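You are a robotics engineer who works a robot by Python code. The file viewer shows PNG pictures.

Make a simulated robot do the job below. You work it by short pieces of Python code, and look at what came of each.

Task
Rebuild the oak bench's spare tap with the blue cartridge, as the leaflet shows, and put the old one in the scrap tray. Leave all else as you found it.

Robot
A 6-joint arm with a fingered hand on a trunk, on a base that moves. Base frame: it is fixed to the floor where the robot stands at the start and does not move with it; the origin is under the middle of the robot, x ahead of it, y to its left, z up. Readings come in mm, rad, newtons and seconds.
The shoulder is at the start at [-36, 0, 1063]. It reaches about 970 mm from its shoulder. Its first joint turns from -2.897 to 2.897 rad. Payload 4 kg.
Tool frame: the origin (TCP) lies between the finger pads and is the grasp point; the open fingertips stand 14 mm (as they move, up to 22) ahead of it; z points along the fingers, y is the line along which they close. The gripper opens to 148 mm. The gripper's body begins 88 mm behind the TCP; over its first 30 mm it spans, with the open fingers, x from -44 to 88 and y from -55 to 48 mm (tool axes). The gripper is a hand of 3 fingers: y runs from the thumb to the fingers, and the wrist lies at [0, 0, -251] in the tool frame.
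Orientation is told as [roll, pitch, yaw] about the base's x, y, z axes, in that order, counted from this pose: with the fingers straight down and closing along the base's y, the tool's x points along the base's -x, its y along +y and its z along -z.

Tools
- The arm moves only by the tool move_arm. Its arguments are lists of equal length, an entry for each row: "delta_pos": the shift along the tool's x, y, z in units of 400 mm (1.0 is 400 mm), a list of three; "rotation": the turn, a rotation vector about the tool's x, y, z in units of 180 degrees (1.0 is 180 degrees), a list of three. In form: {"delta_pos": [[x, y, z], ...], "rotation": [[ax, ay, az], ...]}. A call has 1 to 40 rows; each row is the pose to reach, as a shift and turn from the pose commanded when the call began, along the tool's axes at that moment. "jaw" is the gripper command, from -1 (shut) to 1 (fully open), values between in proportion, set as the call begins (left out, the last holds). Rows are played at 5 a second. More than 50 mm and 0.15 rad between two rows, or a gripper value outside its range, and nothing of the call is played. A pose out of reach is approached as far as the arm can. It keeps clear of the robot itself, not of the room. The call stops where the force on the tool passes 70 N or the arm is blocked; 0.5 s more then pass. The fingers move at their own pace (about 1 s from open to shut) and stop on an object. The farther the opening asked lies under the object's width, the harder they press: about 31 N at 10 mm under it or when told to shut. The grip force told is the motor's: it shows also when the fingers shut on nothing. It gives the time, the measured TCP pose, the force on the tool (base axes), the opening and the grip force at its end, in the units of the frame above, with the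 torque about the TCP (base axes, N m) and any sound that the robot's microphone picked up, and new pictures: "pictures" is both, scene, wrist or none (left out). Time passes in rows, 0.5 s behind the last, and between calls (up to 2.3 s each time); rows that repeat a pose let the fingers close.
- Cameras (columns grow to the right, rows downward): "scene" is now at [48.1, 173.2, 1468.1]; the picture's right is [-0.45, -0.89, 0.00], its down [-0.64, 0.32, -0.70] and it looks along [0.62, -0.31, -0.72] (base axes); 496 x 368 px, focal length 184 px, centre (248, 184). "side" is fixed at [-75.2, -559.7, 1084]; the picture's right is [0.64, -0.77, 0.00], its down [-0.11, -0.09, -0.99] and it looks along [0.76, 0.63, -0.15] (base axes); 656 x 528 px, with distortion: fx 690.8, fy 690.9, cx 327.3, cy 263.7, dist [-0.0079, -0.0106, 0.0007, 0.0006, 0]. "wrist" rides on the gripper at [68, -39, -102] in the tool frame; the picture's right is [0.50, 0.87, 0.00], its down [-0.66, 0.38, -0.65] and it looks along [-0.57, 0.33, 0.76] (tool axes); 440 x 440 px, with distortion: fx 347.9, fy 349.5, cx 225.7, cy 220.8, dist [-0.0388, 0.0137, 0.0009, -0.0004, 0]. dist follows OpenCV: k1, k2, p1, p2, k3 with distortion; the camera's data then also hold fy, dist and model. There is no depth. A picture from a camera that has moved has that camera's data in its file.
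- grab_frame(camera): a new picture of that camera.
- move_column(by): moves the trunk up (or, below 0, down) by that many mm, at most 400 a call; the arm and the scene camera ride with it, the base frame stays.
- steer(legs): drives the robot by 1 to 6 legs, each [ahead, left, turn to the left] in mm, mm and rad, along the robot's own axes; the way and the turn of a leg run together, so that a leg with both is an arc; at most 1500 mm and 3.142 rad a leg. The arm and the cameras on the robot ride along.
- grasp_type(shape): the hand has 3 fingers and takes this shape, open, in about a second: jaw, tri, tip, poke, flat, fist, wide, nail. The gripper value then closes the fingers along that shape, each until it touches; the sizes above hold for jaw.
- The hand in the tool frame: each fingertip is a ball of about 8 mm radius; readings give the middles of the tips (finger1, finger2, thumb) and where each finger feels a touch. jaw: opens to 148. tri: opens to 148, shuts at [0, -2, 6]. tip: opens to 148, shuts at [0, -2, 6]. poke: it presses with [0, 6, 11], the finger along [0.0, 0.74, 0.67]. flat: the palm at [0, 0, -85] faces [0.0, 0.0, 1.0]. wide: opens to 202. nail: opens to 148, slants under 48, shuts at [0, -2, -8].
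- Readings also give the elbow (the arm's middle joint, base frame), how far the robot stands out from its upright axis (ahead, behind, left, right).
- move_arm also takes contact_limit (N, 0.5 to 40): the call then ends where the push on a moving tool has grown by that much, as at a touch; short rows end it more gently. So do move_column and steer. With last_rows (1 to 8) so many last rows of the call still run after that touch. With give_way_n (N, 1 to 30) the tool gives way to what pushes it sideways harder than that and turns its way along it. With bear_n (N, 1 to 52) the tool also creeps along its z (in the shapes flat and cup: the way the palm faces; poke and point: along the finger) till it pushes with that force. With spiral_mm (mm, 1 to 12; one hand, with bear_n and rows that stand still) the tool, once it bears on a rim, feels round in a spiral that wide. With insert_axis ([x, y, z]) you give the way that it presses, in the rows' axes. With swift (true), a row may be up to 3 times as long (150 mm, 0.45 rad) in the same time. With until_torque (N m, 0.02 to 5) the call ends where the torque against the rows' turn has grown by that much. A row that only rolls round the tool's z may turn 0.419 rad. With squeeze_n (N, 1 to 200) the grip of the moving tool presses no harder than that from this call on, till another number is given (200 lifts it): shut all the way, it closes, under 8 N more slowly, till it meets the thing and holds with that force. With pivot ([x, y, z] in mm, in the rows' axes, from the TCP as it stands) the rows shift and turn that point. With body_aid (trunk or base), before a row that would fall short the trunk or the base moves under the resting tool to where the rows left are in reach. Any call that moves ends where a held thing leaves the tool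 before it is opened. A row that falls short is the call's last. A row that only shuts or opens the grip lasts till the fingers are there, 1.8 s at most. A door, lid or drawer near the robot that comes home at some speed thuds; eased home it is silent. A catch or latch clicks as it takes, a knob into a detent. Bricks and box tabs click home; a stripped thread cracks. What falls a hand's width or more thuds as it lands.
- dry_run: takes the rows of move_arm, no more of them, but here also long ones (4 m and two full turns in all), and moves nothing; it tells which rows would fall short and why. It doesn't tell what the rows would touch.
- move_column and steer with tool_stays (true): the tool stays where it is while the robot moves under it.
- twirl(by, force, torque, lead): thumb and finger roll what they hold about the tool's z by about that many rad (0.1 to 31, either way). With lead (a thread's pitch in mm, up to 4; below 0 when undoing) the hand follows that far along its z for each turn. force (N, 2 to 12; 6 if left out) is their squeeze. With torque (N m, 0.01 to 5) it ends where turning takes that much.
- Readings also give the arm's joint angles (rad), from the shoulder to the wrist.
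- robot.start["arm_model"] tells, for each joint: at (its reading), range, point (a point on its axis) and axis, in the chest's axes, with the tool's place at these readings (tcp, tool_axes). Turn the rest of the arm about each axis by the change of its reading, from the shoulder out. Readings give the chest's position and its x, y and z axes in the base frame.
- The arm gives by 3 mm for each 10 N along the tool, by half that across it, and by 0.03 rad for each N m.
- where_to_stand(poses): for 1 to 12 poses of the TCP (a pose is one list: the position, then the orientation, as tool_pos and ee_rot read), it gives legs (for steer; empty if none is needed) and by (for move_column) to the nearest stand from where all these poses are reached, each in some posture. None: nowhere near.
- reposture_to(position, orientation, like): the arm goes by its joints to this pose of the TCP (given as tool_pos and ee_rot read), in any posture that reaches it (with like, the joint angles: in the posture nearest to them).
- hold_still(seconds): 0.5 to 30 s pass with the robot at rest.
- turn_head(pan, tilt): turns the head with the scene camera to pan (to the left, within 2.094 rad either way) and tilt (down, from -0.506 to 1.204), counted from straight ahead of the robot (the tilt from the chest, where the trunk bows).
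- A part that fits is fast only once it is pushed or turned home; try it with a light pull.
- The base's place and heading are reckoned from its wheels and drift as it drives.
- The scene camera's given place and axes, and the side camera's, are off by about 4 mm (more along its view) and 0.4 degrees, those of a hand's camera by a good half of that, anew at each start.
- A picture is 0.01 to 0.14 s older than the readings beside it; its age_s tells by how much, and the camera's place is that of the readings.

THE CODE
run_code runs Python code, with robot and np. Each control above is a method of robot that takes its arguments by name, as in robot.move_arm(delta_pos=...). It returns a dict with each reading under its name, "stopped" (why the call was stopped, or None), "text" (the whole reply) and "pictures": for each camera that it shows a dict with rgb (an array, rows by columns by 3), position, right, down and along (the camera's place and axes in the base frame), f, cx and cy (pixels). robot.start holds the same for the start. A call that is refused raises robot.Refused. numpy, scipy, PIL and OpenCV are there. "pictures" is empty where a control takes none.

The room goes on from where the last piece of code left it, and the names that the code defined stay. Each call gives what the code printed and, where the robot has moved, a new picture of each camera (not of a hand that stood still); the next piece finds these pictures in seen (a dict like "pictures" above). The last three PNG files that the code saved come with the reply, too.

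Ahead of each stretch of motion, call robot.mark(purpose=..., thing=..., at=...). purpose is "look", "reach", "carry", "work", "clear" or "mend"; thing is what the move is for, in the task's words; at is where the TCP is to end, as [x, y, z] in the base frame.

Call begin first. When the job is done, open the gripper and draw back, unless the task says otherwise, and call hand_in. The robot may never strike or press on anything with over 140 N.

Request:
begin()

```text
The code runs in /workdir/runs/start0.
clock: 0.0
tool_pos: [322.1, -243.3, 982.3]
ee_rot: [0.0, 0.0, 0.002]
force: [-0.6, 0.7, 0.3]
moment: [-0.02, -0.01, -0.02]
grip_width: 147.7
grasp_force: 0.0
shape: jaw
fingertips: [[72.0, 41.5, 6.0], [-70.9, 41.1, 6.2], [0.1, -82.2, 5.9]]
joint angles: [0.644, 0.126, 0.0, 1.958, 0.131, 0.922, -2.286]
elbow: [92.6, -48.1, 1412.4]
trunk travel left (down, up): [-215.0, 102.0]
robot x, y, heading: [0.3, -2.2, 0.002]
stands out: [405.0, 305.0, 359.0, 334.0]
chest position: [-65.8, 0.4, 1068.2]
chest axes: [[0.9849, 0.0, -0.1732], [0.0, 1.0, 0.0], [0.1732, 0.0, 0.9849]]
head pan, tilt: [-0.468, 0.798]
at 0 s; pictures: scene, wrist, side
```

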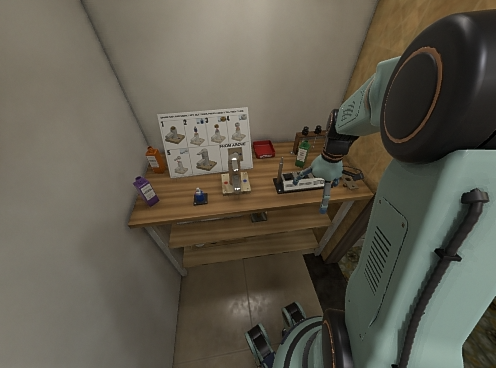

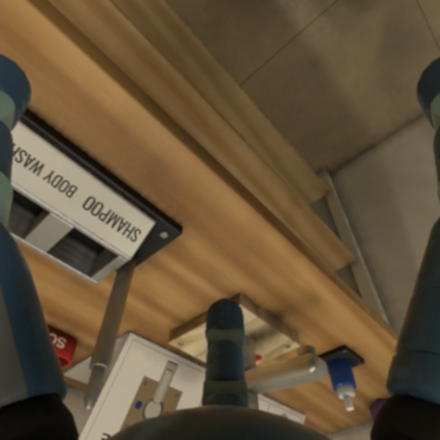

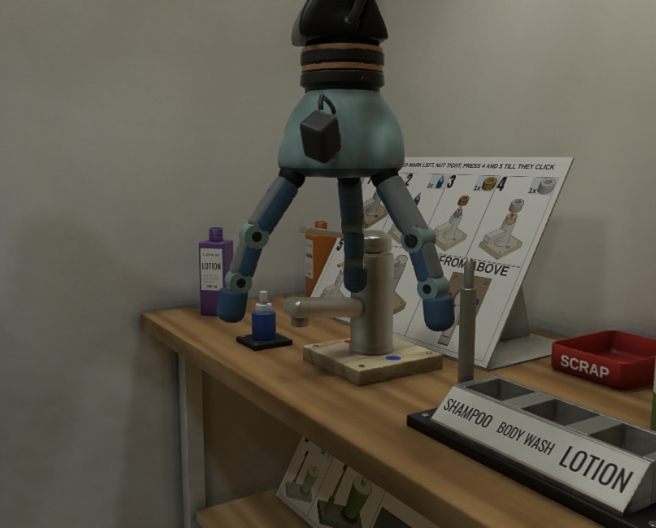

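```python
from PIL import Image
import cv2, os
print(robot.start.keys())
print(robot.start['arm_model'])
P=robot.start['pictures']
for k,v in P.items():
    print(k,{a:(b if a!='rgb' else b.shape) for a,b in v.items()})
def crop(p,box,s,name):
    im=Image.fromarray(p['rgb'] if isinstance(p,dict) else p).crop(box)
    im=im.resize((int(im.width*s),int(im.height*s)),Image.LANCZOS); im.save(name)
crop(P['scene'],(120,90,380,240),5,'a.png')
crop(P['side'],(280,140,600,400),4,'b.png')
crop(P['side'],(180,200,480,400),4,'c.png')
print(os.listdir('.'))
```

```text
dict_keys(['stopped', 'text', 'clock', 'tool_pos', 'ee_rot', 'force', 'moment', 'grip_width', 'grasp_force', 'shape', 'fingertips', 'joint angles', 'elbow', 'trunk travel left (down, up)', 'robot x, y, heading', 'stands out', 'chest position', 'chest axes', 'head pan, tilt', 'pictures', 'arm_model'])
{'at': [0.64403, 0.12601, 0.0, 1.95826, 0.1309, 0.92188, -2.2869], 'range': [[-2.86234, 2.86234], [-1.46608, 2.05949], [0.0, 0.0], [0.03491, 2.56563], [-2.86234, 2.86234], [-2.00713, 2.00713], [-3.00197, 3.00197]], 'point': [[30.0, 0.0, -167.5], [30.0, 0.0, 0.0], [41.3, -8.5, 111.4], [97.8, -50.9, 366.7], [189.8, -119.9, 345.5], [353.5, -242.8, 230.0], [365.6, -242.9, 161.1]], 'axis': [[0.0, 0.0, -1.0], [0.6004, 0.7997, 0.0], [0.0, 0.0, 0.0], [0.6004, 0.7997, 0.0], [0.6966, -0.523, -0.4911], [0.6465, 0.7544, 0.1137], [0.1732, 0.0, -0.9849]], 'slides': [False, False, False, False, False, False, False], 'tcp': [396.9, -242.9, -16.8], 'tool_axes': [[-0.9849, 0.0, -0.1732], [0.0, 1.0, 0.0], [0.1732, 0.0, -0.9849]]}
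scene {'position': array([  48.1,  173.2, 1468.1]), 'right': array([-0.4511, -0.8925,  0.    ]), 'down': array([-0.6391,  0.323 , -0.698 ]), 'along': array([ 0.623 , -0.3149, -0.7161]), 'f': 184.2, 'cx': 248.0, 'cy': 184.0, 'age_s': 0.039, 'rgb': (368, 496, 3)}
wrist {'position': array([ 254.9, -282.2, 1084. ]), 'right': array([-0.4995,  0.8663,  0.0015]), 'down': array([0.6561, 0.3772, 0.6536]), 'along': array([ 0.5657,  0.3275, -0.7568]), 'f': 347.9, 'cx': 225.7, 'cy': 220.8, 'fy': 349.5, 'dist': array([-0.0388,  0.0137,  0.0009, -0.0004,  0.    ]), 'model': 'radial', 'age_s': 0.039, 'rgb': (440, 440, 3)}
side {'position': array([ -75.2, -559.7, 1084. ]), 'right': array([ 0.6352, -0.7723,  0.    ]), 'down': array([-0.1146, -0.0943, -0.9889]), 'along': array([ 0.7638,  0.6282, -0.1484]), 'f': 690.8, 'cx': 327.3, 'cy': 263.7, 'fy': 690.9, 'dist': array([-0.0079, -0.0106,  0.0007,  0.0006,  0.    ]), 'model': 'radial', 'age_s': 0.063, 'rgb': (528, 656, 3)}
['now.json', '.link', '.new', 'a.png', '.mark', 'c.png', '.shown', 'printed.txt', 'pics', 'b.png']
at 0 s; pictures: a.png, b.png, c.png
```

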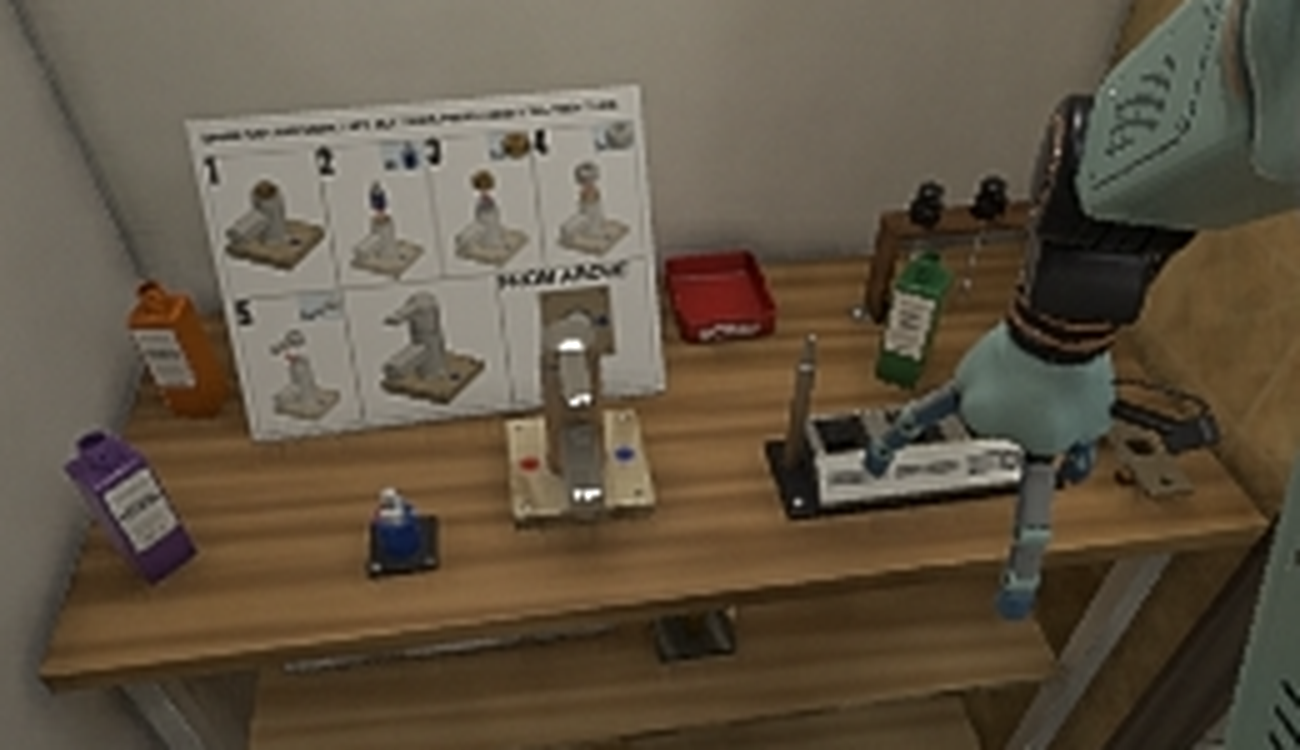

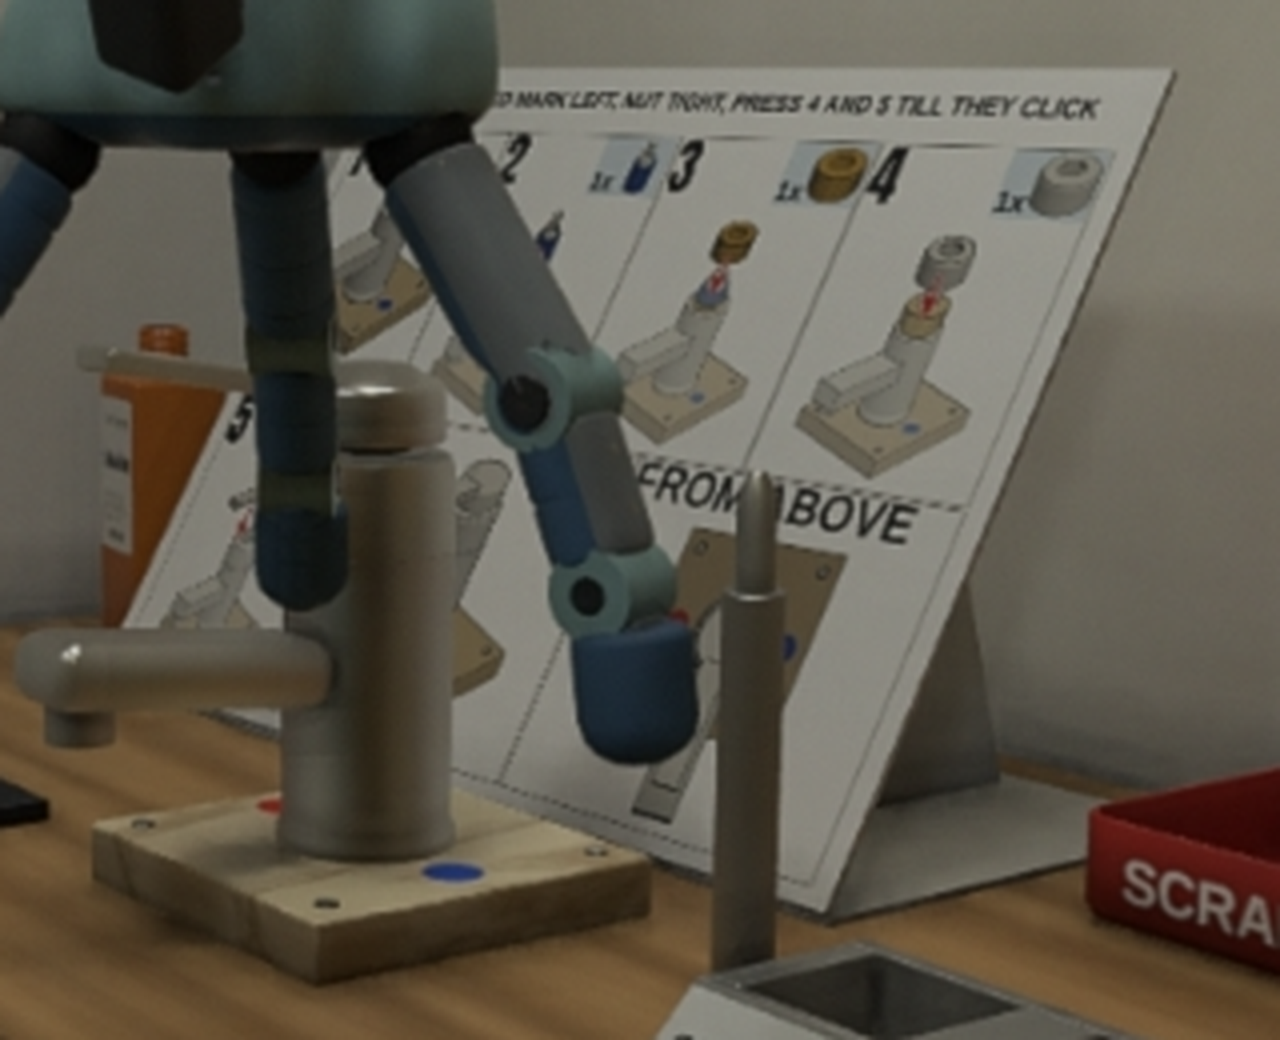

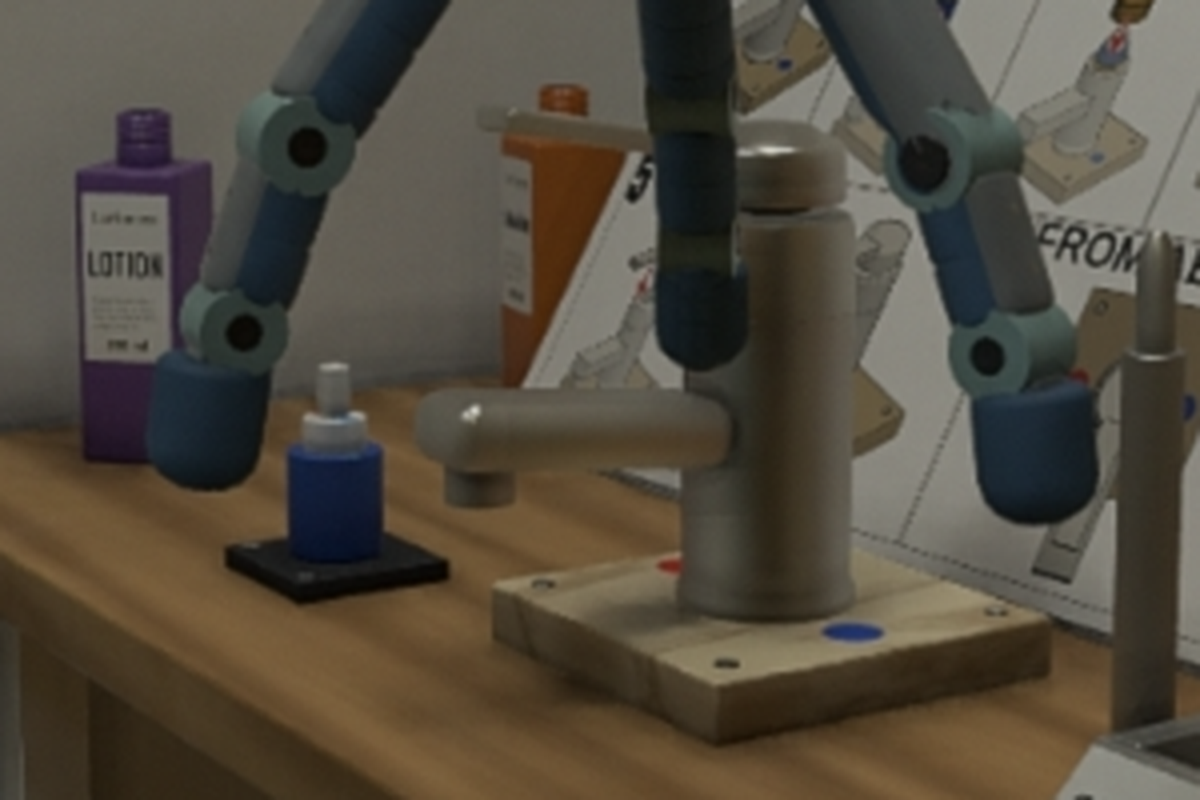

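```python
from scipy.spatial.transform import Rotation as Rot
np.set_printoptions(precision=2,suppress=True,linewidth=160)
def K_(p):
    return np.array([[p['f'],0,p['cx']],[0,p.get('fy',p['f']),p['cy']],[0,0,1.]]), np.array(p.get('dist',np.zeros(5)),float)
def Rc(p): return np.array([p['right'],p['down'],p['along']],float)
def ray(p,uv):
    K,d=K_(p)
    n=cv2.undistortPoints(np.array([[uv]],float),K,d)[0,0]
    v=Rc(p).T@np.array([n[0],n[1],1.]); return np.array(p['position'],float),v/np.linalg.norm(v)
def proj(p,X):
    K,d=K_(p); X=np.atleast_2d(np.array(X,float))
    c=(X-p['position'])@Rc(p).T
    uv,_=cv2.projectPoints(c,np.zeros(3),np.zeros(3),K,d); return uv[:,0,:].squeeze()
def onz(p,uv,z):
    o,v=ray(p,uv); return o+v*(z-o[2])/v[2]
def tri(*obs):
    A=np.zeros((3,3));b=np.zeros(3);rs=[]
    for p,uv in obs:
        o,v=ray(p,uv);M=np.eye(3)-np.outer(v,v);A+=M;b+=M@o;rs.append((o,M))
    X=np.linalg.solve(A,b); return X,[round(float(np.linalg.norm(M@(X-o))),1) for o,M in rs]
def avg(cam,n=8):
    fs=[robot.grab_frame(camera=cam) for i in range(n)]
    ps=[f['pictures'][cam] for f in fs]
    p=dict(ps[-1]); p['rgb']=np.clip(np.mean([q['rgb'].astype(float) for q in ps],0),0,255).round().astype(np.uint8)
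    return p
def zoom(p,box,s,name,grid=10,gain=1.0,pts=None):
    a=p['rgb'] if isinstance(p,dict) else p
    a=np.clip(a.astype(float)*gain,0,255).astype(np.uint8)
    x0,y0,x1,y1=box
    im=np.array(Image.fromarray(a).crop(box).resize((int((x1-x0)*s),int((y1-y0)*s)),Image.BICUBIC))
    f=lambda u,v:(int(round((u-x0+.5)*s-.5)),int(round((v-y0+.5)*s-.5)))
    if grid:
        for u in range(-(-x0//grid)*grid,x1,grid):
            X=f(u,0)[0]; cv2.line(im,(X,0),(X,8),(255,255,0),1); cv2.putText(im,str(u),(X-12,20),0,0.4,(255,255,0),1)
        for v in range(-(-y0//grid)*grid,y1,grid):
            Y=f(0,v)[1]; cv2.line(im,(0,Y),(8,Y),(255,255,0),1); cv2.putText(im,str(v),(10,Y+4),0,0.4,(255,255,0),1)
    if pts is not None:
        for u,v in np.atleast_2d(pts): cv2.circle(im,f(u,v),2,(0,255,0),-1)
    Image.fromarray(im).save(name)
S0=avg('scene'); D0=avg('side'); W0=avg('wrist')
zoom(S0,(180,140,290,215),12,'a.png',gain=1.2)
zoom(D0,(225,215,455,395),6,'b.png',gain=1.4)
zoom(W0,(140,270,400,440),5,'c.png',gain=1.3)
print(robot.grab_frame(camera='side')['text'])
```

```text
taken
at 0 s; pictures: a.png, b.png, c.png
```

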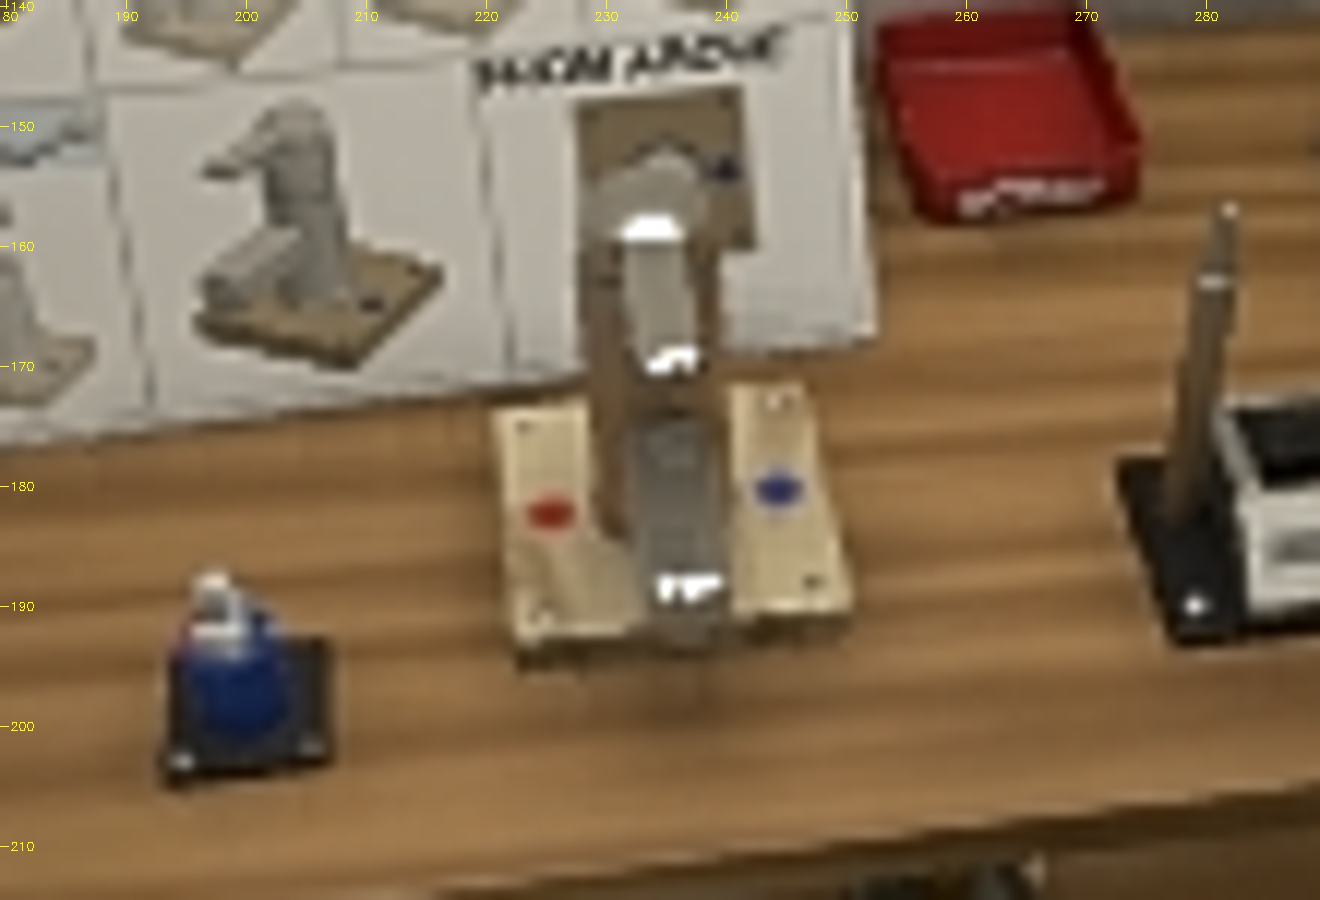

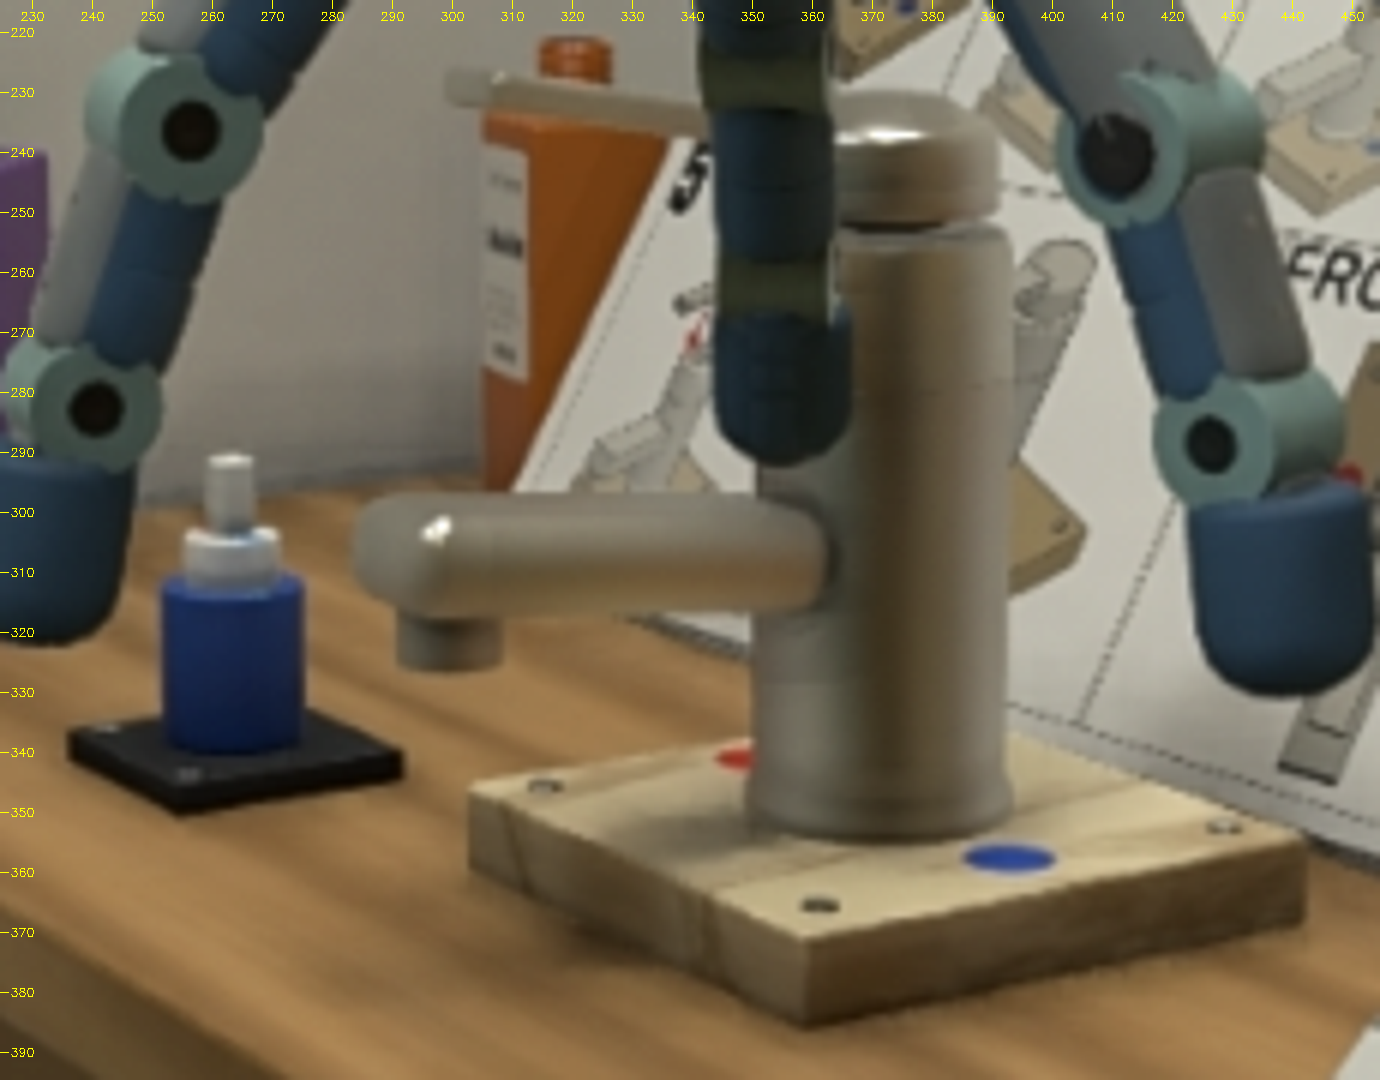

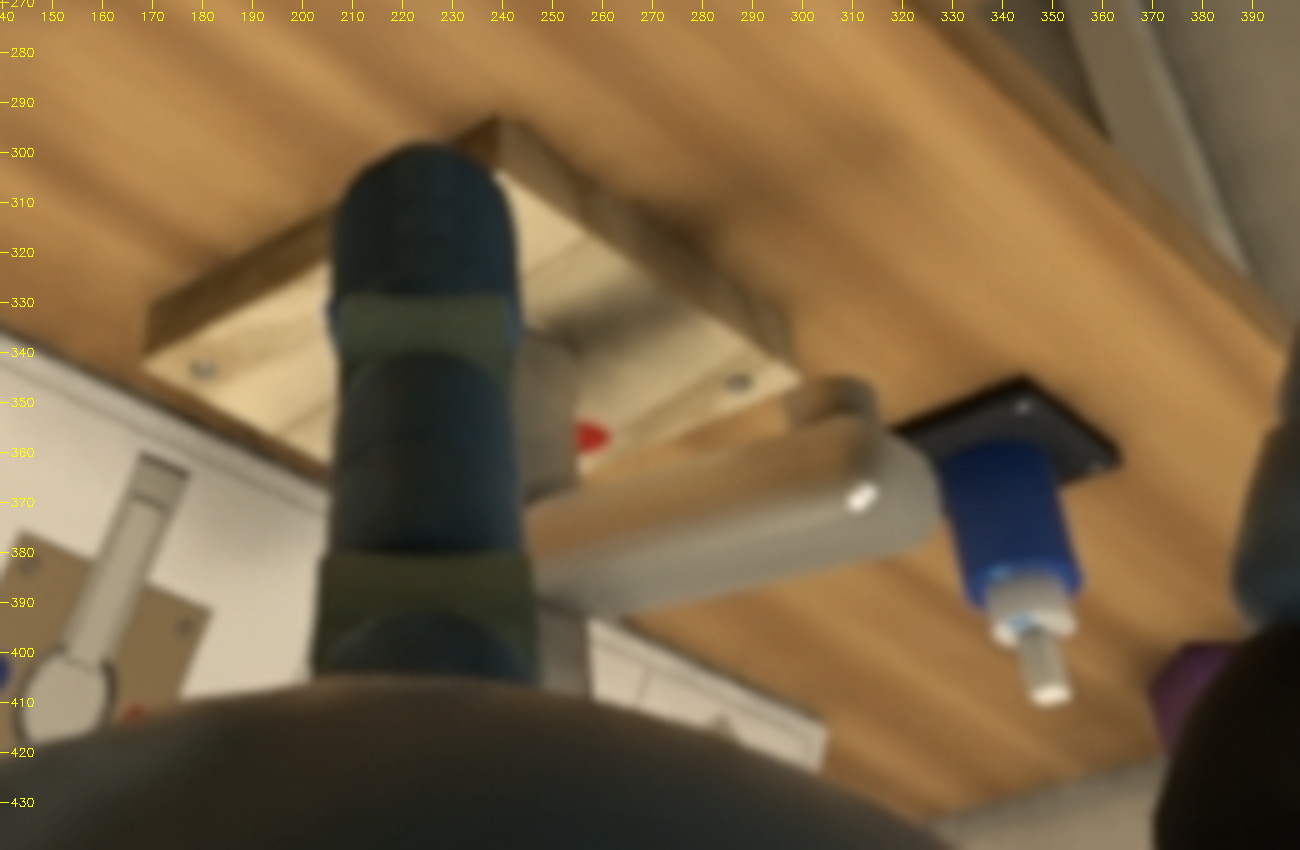

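```python
pts={
'blue':[(S0,(244.3,180.2)),(D0,(392.7,357.6))],
'red':[(S0,(225.3,182.2)),(D0,(351,341)),(W0,(254.5,357))],
'FR top':[(S0,(250.3,190)),(D0,(358.7,371)),(W0,(239,304))],
'FL top':[(S0,(222.6,192.6)),(D0,(302.7,346)),(W0,(299.5,345.3))],
'BR top':[(S0,(246.2,171.3)),(D0,(442,354.5)),(W0,(168,342.5))],
'screwFL':[(S0,(224.7,190.5)),(D0,(315.3,345.7)),(W0,(287.3,346))],
'screwFR':[(S0,(247.2,188)),(D0,(361,365.5))],
'screwBR':[(S0,(244.3,173)),(D0,(428.5,352.5)),(W0,(180,343.5))],
'FR bot':[(D0,(358.7,386)),(W0,(239.5,293))],
'stem top':[(S0,(197.2,187.8)),(D0,(263,291.3)),(W0,(349.5,408.5))],
'cscrewR':[(S0,(205.5,201.7)),(D0,(256,343.7)),(W0,(344.3,350.7))],
'cscrewL':[(S0,(194.6,203)),(D0,(242.7,336)),(W0,(359,363))],
'lever tip':[(S0,(235.5,169.5)),(D0,(303,227.5))],
'cap top':[(S0,(233.6,156)),(D0,(372,231))],
'post':[(S0,(282,156.8)),(D0,(470,258))],
}
for k,o in pts.items():
    X,e=tri(*o); print(k,X,e, tri(*o[1:])[0] if len(o)==3 else '')
```

```text
blue [619.92 -95.4  843.04] [2.5, 2.5] 
red [646.99  -9.03 840.26] [5.3, 2.4, 6.5] [618.63 -28.1  851.19]
FR top [550.32 -94.04 838.79] [4.6, 1.9, 5.6] [ 533.21 -104.62  846.61]
FL top [589.64  27.02 840.05] [6.3, 2.0, 6.4] [567.07   9.14 849.02]
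BR top [ 673.68 -133.24  838.84] [5.1, 1.5, 5.8] [ 656.59 -139.91  844.1 ]
screwFL [598.53  13.23 840.3 ] [5.2, 2.1, 6.1] [574.48  -5.48 850.4 ]
screwFR [567.87 -85.03 842.95] [2.3, 2.3] 
screwBR [ 665.25 -118.6   840.39] [4.8, 1.8, 5.8] [ 646.11 -126.96  846.8 ]
FR bot [ 537.7  -100.94  826.89] [1.1, 1.1] 
stem top [615.81 125.83 896.42] [4.9, 2.6, 6.4] [582.61  92.82 907.16]
cscrewR [584.99 110.31 828.5 ] [5.2, 2.7, 6.7] [559.54  84.67 840.27]
cscrewL [600.72 154.91 828.84] [4.0, 2.6, 6.1] [574.69 126.64 840.97]
lever tip [ 537.06  -20.61 1006.47] [2.0, 2.0] 
cap top [630.42 -53.25 996.53] [1.2, 1.2] 
post [ 542.07 -237.33  988.74] [1.6, 1.6]
at 0 s; pictures: none, as the robot has not moved
```

```python
zb=823
for k,uv in {'benchFL':(129,224),'benchFR':(373,194),'leafL':(170.5,177.5),'leafR':(252.5,167.5),'trayFL':(256.5,158),'trayFR':(274,156),'caddyFL':(277.5,193),'caddyBL':(272.5,178),'purple':(154,203),'orange':(159,172),'green':(300,166),'wall':(265,141)}.items():
    print(k,onz(S0,uv,zb))
print('tray rim',[onz(S0,uv,zb+32) for uv in [(252.5,141.5),(269,140.5),(274.5,152),(256,155)]])
print('leaf TR',tri((S0,(248,107.3)),(D0,(574,157))), 'BR',tri((S0,(252.5,167.5)),(D0,(486.5,368))))
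R0=np.diag([-1.,1,-1])
def Rof(rpy): return Rot.from_euler('xyz',rpy).as_matrix()@R0
def Ryaw(deg): return Rof([0,0,np.radians(deg)])
def rows_for(p0,Ra,poses):
    dp=[(Ra.T@(np.array(p,float)-p0)/400).tolist() for p,R in poses]
    ro=[(Rot.from_matrix(Ra.T@R).as_rotvec()/np.pi).tolist() for p,R in poses]
    return dp,ro
st=robot.start
p0=np.array(st['tool_pos']);Ra=Rof(st['ee_rot'])
for tgt in [[(632,-52,1060),(632,-52,985)],[(616,126,940),(616,126,865)],[(700,-290,900)]]:
    dp,ro=rows_for(p0,Ra,[(t,Ryaw(-48)) for t in tgt])
    print(tgt,robot.dry_run(delta_pos=dp,rotation=ro)['text'])
poses=[[632,-52,1070,0,0,-.84],[632,-52,930,0,0,-.84],[616,126,865,0,0,-.84],[720,-290,880,0,0,-.84],[540,-160,835,0,0,-.84]]
print(robot.where_to_stand(poses=poses))
```

```text
benchFL [624.78 419.91 823.  ]
benchFR [ 289.53 -599.41  823.  ]
leafL [827.43 219.11 823.  ]
leafR [ 708.65 -187.7   823.  ]
trayFL [ 771.35 -246.38  823.  ]
trayFR [ 742.35 -344.97  823.  ]
caddyFL [ 494.84 -206.92  823.  ]
caddyBL [ 591.28 -240.02  823.  ]
purple [692.53 315.52 823.  ]
orange [897.1  264.86 823.  ]
green [ 603.8  -422.64  823.  ]
wall [ 900.09 -378.04  823.  ]
tray rim [array([ 886.96, -281.04,  855.  ]), array([ 851.64, -375.02,  855.  ]), array([ 737.77, -341.54,  855.  ]), array([ 760.13, -235.91,  855.  ])]
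leaf TR (array([ 840.35, -227.06, 1088.58]), [0.4, 0.4]) BR (array([ 700.54, -182.73,  827.76]), [2.6, 2.6])
[(632, -52, 1060), (632, -52, 985)] every row is in reach
fingertips at the last pose, as now bent (base frame): [[616.0, 28.0, 979.0], [711.0, -78.0, 979.0], [572.0, -107.0, 979.0]]
[(616, 126, 940), (616, 126, 865)] every row is in reach
fingertips at the last pose, as now bent (base frame): [[600.0, 206.0, 859.0], [695.0, 100.0, 859.0], [556.0, 71.0, 859.0]]
[(700, -290, 900)] would fall short: row 1 (row 1: the arm is stretched; short by 79.0 mm and 0.175 rad; no clear posture reaches the last pose from here; it does with the base 200.0 mm ahead and 0.0 to the left; with body_aid the robot looks for a place from which the rows are in reach)
fingertips at the last pose, as now bent (base frame): [[683.0, -210.0, 894.0], [778.0, -316.0, 894.0], [639.0, -345.0, 894.0]]
{'stopped': None, 'text': 'legs: [[225.0, -75.0, 0.0]]\nby: 0.0', 'legs': [[225.0, -75.0, 0.0]], 'by': 0.0, 'pictures': {}}
at 0 s; pictures: scene, wrist, side
```

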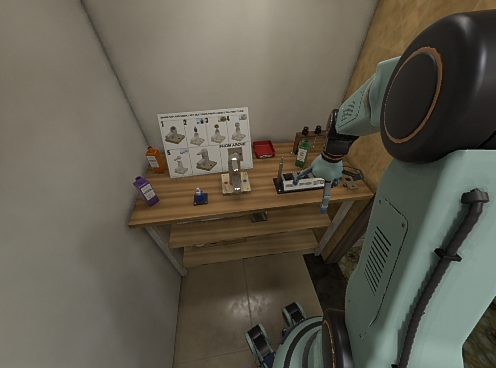

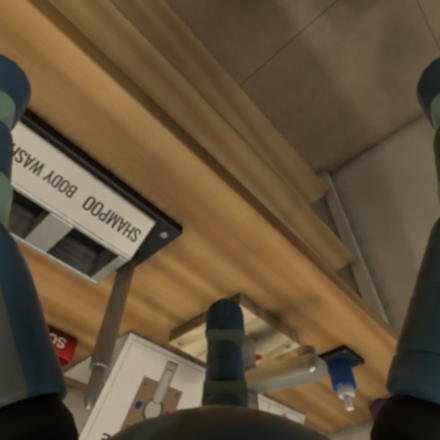

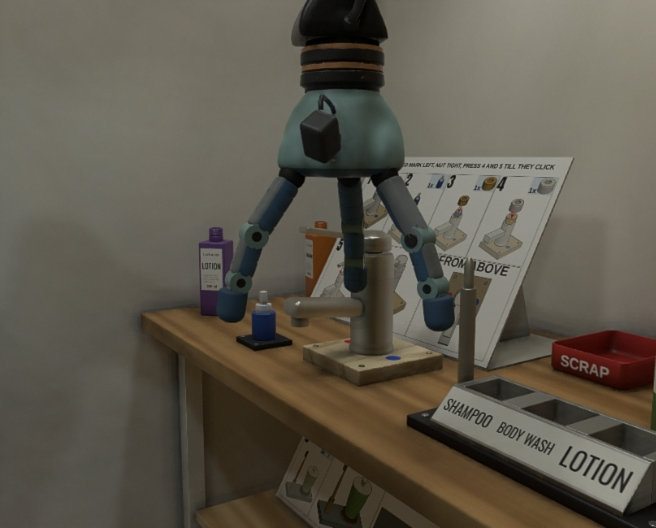

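```python
zoom(S0,(110,190,390,368),5,'a.png',grid=20,gain=1.8)
zoom(D0,(130,300,656,528),2.6,'b.png',grid=20,gain=1.8)
for tilt in [0,.3,.5,.7]:
    R=Rot.from_euler('z',-.32).as_matrix()@Rot.from_euler('y',-tilt).as_matrix()@Rot.from_euler('z',-.52).as_matrix()
    e=Rot.from_matrix(R).as_euler('xyz')
    print(tilt,robot.where_to_stand(poses=[[795,-300,860,*e]])['text'])
for P_ in [[632,-52,1070],[632,-52,930],[616,126,865],[540,-160,835],[700,100,835],[560,50,835],[660,-200,835]]:
    print(P_,robot.where_to_stand(poses=[[*P_,0,0,-.84]])['text'])
```

```text
0 legs: [[300.0, -75.0, 0.0]]
by: 0.0
0.3 legs: [[225.0, -75.0, 0.0]]
by: 0.0
0.5 legs: [[150.0, -150.0, 0.0]]
by: 0.0
0.7 legs: [[150.0, -75.0, 0.0]]
by: 0.0
[632, -52, 1070] legs: [[150.0, 0.0, 0.0]]
by: 0.0
[632, -52, 930] legs: [[75.0, 0.0, 0.0]]
by: 100.0
[616, 126, 865] legs: [[75.0, 0.0, 0.0]]
by: 100.0
[540, -160, 835] legs: []
by: 100.0
[700, 100, 835] legs: [[150.0, 0.0, 0.0]]
by: 100.0
[560, 50, 835] legs: []
by: 100.0
[660, -200, 835] legs: [[150.0, -75.0, 0.0]]
by: 0.0
at 0 s; pictures: scene, wrist, side, a.png, b.png
```

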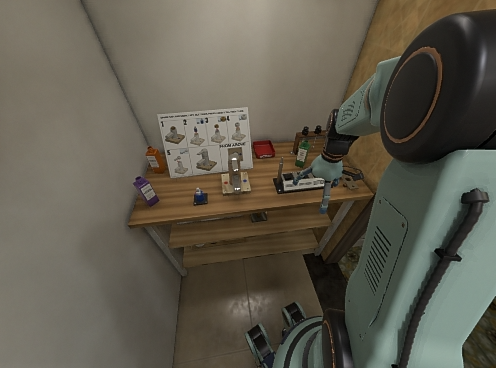

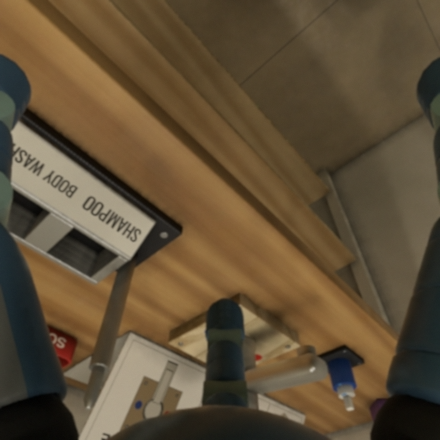

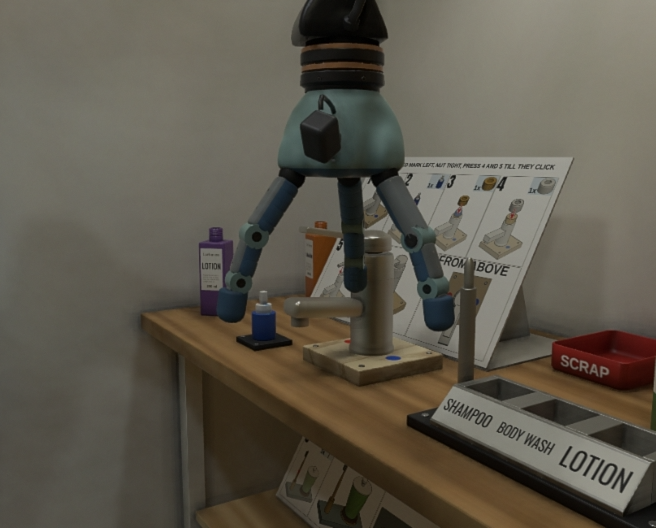

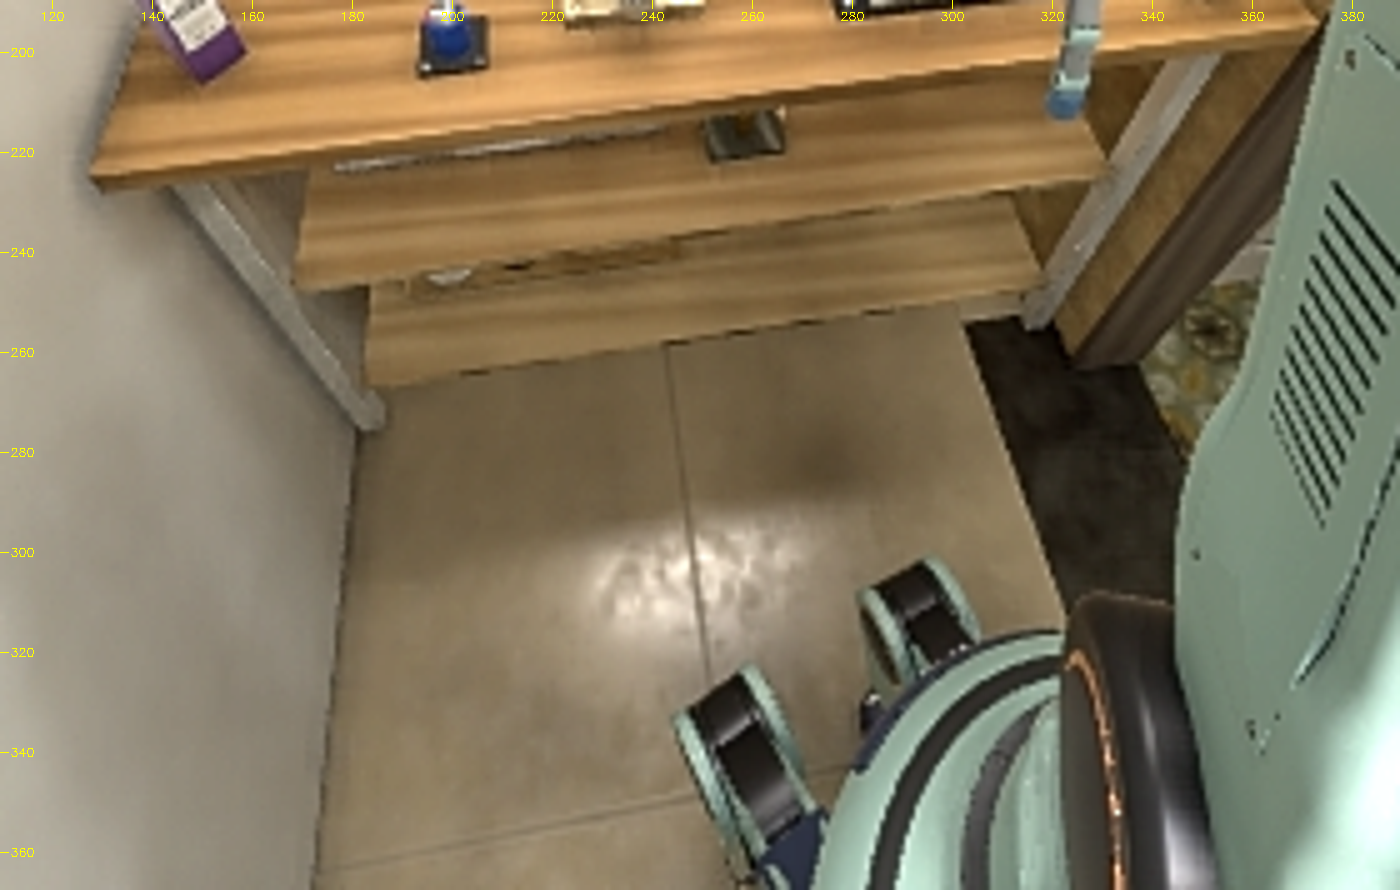

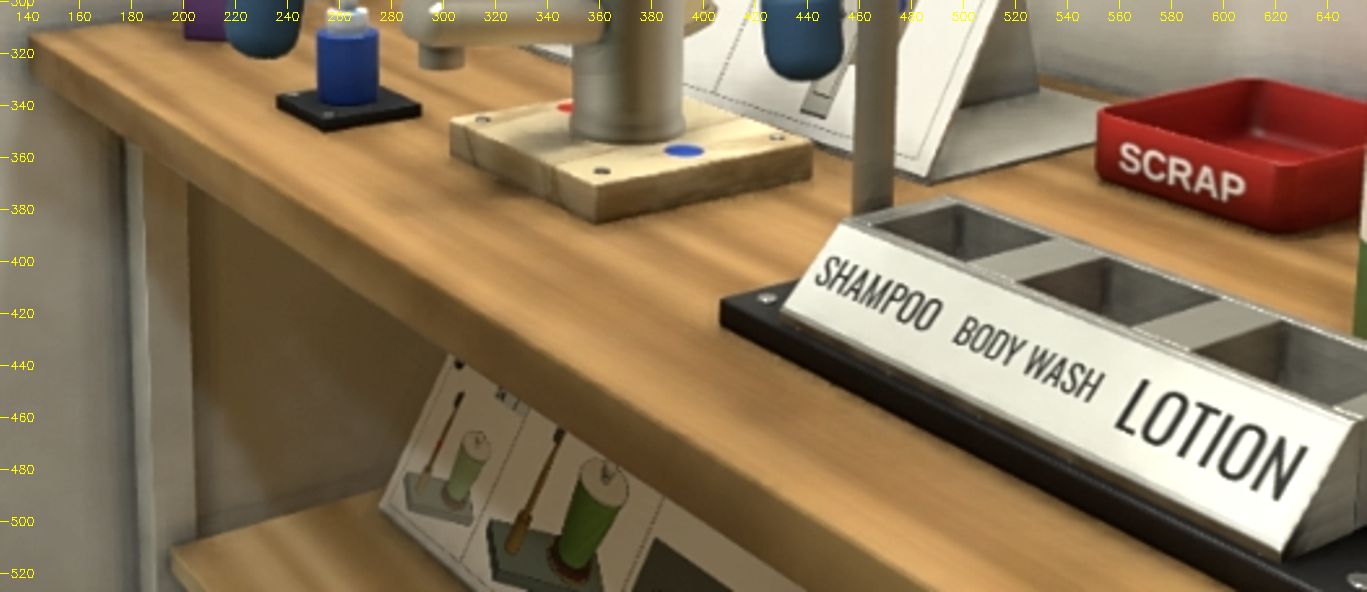

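```python
n_=np.array([0.95,-0.3125,0]); l_=np.array([0.3125,0.95,0])
def bl(X): return np.array([X@n_,X@l_,X[2]])
for k,uv,zs in [('wheelL',(252,326),[80,120,160]),('wheelR',(288,304),[80,120,160]),('legL',(184,275),[0]),('legR',(317,255),[0]),('low L',(183,266.5),[50,100,150,200,250]),('low R',(317,247),[50,100,150,200,250]),('mid L',(168.5,246),[450,500,550]),('mid R',(331,222),[450,500,550]),('body',(300,320),[200,300,400]),('jamb',(325,262),[0]),('wall',(175,340),[0])]:
    for z in zs: X=onz(S0,uv,z); print(k,X,bl(X))
X,e=tri((S0,(168.5,246)),(D0,(195,511)));print(X,e,bl(X))
```

```text
wheelL [181.49  78.81  80.  ] [147.79 131.59  80.  ]
wheelL [177.65  81.53 120.  ] [143.28 132.97 120.  ]
wheelL [173.8   84.25 160.  ] [138.78 134.35 160.  ]
wheelR [ 176.96 -180.44   80.  ] [ 224.5  -116.12   80.  ]
wheelR [ 173.25 -170.25  120.  ] [ 217.79 -107.6   120.  ]
wheelR [ 169.53 -160.06  160.  ] [211.08 -99.08 160.  ]
legL [690.18 387.37   0.  ] [534.62 583.68   0.  ]
legR [ 357.59 -608.76    0.  ] [ 529.95 -466.58    0.  ]
low L [731.76 372.68  50.  ] [578.71 582.72  50.  ]
low L [707.65 365.65 100.  ] [558.01 568.51 100.  ]
low L [683.55 358.62 150.  ] [537.3  554.29 150.  ]
low L [659.44 351.58 200.  ] [516.6  540.08 200.  ]
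low L [635.34 344.55 250.  ] [495.9  525.86 250.  ]
low R [ 397.77 -626.95   50.  ] [ 573.8 -471.3   50. ]
low R [ 385.44 -598.73  100.  ] [ 553.27 -448.35  100.  ]
low R [ 373.11 -570.52  150.  ] [ 532.74 -425.4   150.  ]
low R [ 360.78 -542.31  200.  ] [ 512.21 -402.45  200.  ]
low R [ 348.45 -514.1   250.  ] [ 491.69 -379.5   250.  ]
mid L [693.17 364.84 450.  ] [544.5  563.21 450.  ]
mid L [661.49 355.43 500.  ] [517.34 544.37 500.  ]
mid L [629.81 346.02 550.  ] [490.19 525.53 550.  ]
mid R [ 388.88 -596.71  450.  ] [ 555.91 -445.35  450.  ]
mid R [ 372.14 -558.9   500.  ] [ 528.19 -414.66  500.  ]
mid R [ 355.41 -521.09  550.  ] [ 500.48 -383.97  550.  ]
body [  72.6  -164.95  200.  ] [ 120.51 -134.01  200.  ]
body [  70.66 -138.28  300.  ] [ 110.34 -109.28  300.  ]
body [  68.73 -111.62  400.  ] [100.18 -84.56 400.  ]
jamb [ 285.8 -626.7    0. ] [ 467.35 -506.05    0.  ]
wall [340.67 523.99   0.  ] [159.89 604.25   0.  ]
[680.02 364.81 459.48] [6.5, 6.5] [532.01 559.08 459.48]
at 0 s; pictures: none, as the robot has not moved
```

```python
last=robot.start
CMD=[np.array(last['tool_pos'],float),Rof(last['ee_rot'])]
def jw(w): return float(np.clip(w/74-1,-1,1))
def show(r):
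    print('stopped:',r['stopped'],'| t',r['clock'],'pos',r['tool_pos'],'rot',r['ee_rot'],'F',r['force'],'M',r['moment'],'w',r['grip_width'],'g',r['grasp_force'])
def sync(r):
    CMD[0]=np.array(r['tool_pos'],float);CMD[1]=Rof(r['ee_rot'])
def path(wps,step=35,rstep=0.12,blend=0,ease=True):
    # wps: list of (pos,R); polyline with rounded corners, eased at both ends
    Ps=[CMD[0]]+[np.array(w[0],float) for w in wps]; Rs=[CMD[1]]+[w[1] for w in wps]
    Q=[];
    for i in range(len(Ps)-1):
        rv=Rot.from_matrix(Rs[i].T@Rs[i+1]).as_rotvec()
        L=max(np.linalg.norm(Ps[i+1]-Ps[i])/step,np.linalg.norm(rv)/rstep,1e-3)
        m=max(2,int(L*50))
        for t in np.arange(m)/m:
            Q.append(np.r_[Ps[i]+t*(Ps[i+1]-Ps[i]),Rot.from_matrix(CMD[1].T@Rs[i]@Rot.from_rotvec(rv*t).as_matrix()).as_rotvec()])
    Q.append(np.r_[Ps[-1],Rot.from_matrix(CMD[1].T@Rs[-1]).as_rotvec()]);Q=np.array(Q)
    if blend:
        k=max(1,int(blend/step*50)); k=min(k,len(Q)-1)
        Qp=np.vstack([2*Q[0]-Q[k:0:-1],Q,2*Q[-1]-Q[-2:-k-2:-1]])
        Q=np.array([np.convolve(Qp[:,j],np.ones(2*k+1)/(2*k+1),'valid') for j in range(6)]).T
    L=(len(Q)-1)/50
    n=int(np.ceil(L+(2 if ease else 0)))
    if ease:
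        v=np.minimum(1,np.minimum(np.arange(1,n+1),np.arange(n,0,-1))/3+.01)
    else: v=np.ones(n)
    s=np.cumsum(v)/v.sum()*(len(Q)-1)
    out=[]
    for x in s:
        q=np.array([np.interp(x,np.arange(len(Q)),Q[:,j]) for j in range(6)])
        out.append((q[:3],CMD[1]@Rot.from_rotvec(q[3:]).as_matrix()))
    return out
def play(poses,verbose=False,**kw):
    global last
    dp,ro=rows_for(CMD[0],CMD[1],poses)
    r=robot.move_arm(delta_pos=dp,rotation=ro,**kw); last=r
    if r['stopped'] is None and not any(k in kw for k in('bear_n','give_way_n')):
        CMD[0]=np.array(poses[-1][0],float);CMD[1]=poses[-1][1]
    else: sync(r)
    if verbose: print(r['text'])
    else: show(r)
    return r
def dry(poses):
    dp,ro=rows_for(CMD[0],CMD[1],poses); return robot.dry_run(delta_pos=dp,rotation=ro)['text']
RG=Ryaw(-48.3)
ps=path([((335,45,1075),RG)])
print(len(ps),dry(ps))
robot.mark(purpose='reach',thing="spare tap's lever",at=[335,45,1075])
r=play(ps,jaw=jw(84),verbose=True)
D1=avg('side');S1=avg('scene');W1=avg('wrist')
zoom(D1,(300,145,590,385),5,'a.png',grid=0,gain=1.4)
```

```text
11 every row is in reach
fingertips at the last pose, as now bent (base frame): [[319.0, 126.0, 1069.0], [414.0, 20.0, 1069.0], [275.0, -9.0, 1069.0]]
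clock: 2.7
tool_pos: [335.7, 45.6, 1074.2]
ee_rot: [0.002, -0.003, -0.849]
force: [-0.6, 0.1, 0.3]
moment: [0.01, 0.0, 0.03]
grip_width: 84.0
grasp_force: 0.0
shape: jaw
fingertips: [[43.1, 25.0, 5.9], [-43.3, 25.1, 6.0], [0.4, -49.8, 6.5]]
joint angles: [-0.141, -0.157, 0.0, 1.991, -0.03, 1.131, -0.569]
elbow: [8.8, -2.5, 1436.2]
joints allow a turn about the tool's z of: [3.491, -2.443]
trunk travel left (down, up): [-215.0, 102.0]
robot x, y, heading: [0.3, -2.2, 0.002]
stands out: [413.0, 305.0, 359.0, 260.0]
chest position: [-65.7, 0.4, 1068.2]
chest axes: [[0.9849, 0.0, -0.1733], [0.0, 1.0, 0.0], [0.1733, 0.0, 0.9849]]
head pan, tilt: [-0.468, 0.798]
at 3 s; pictures: scene, wrist, side, a.png
```

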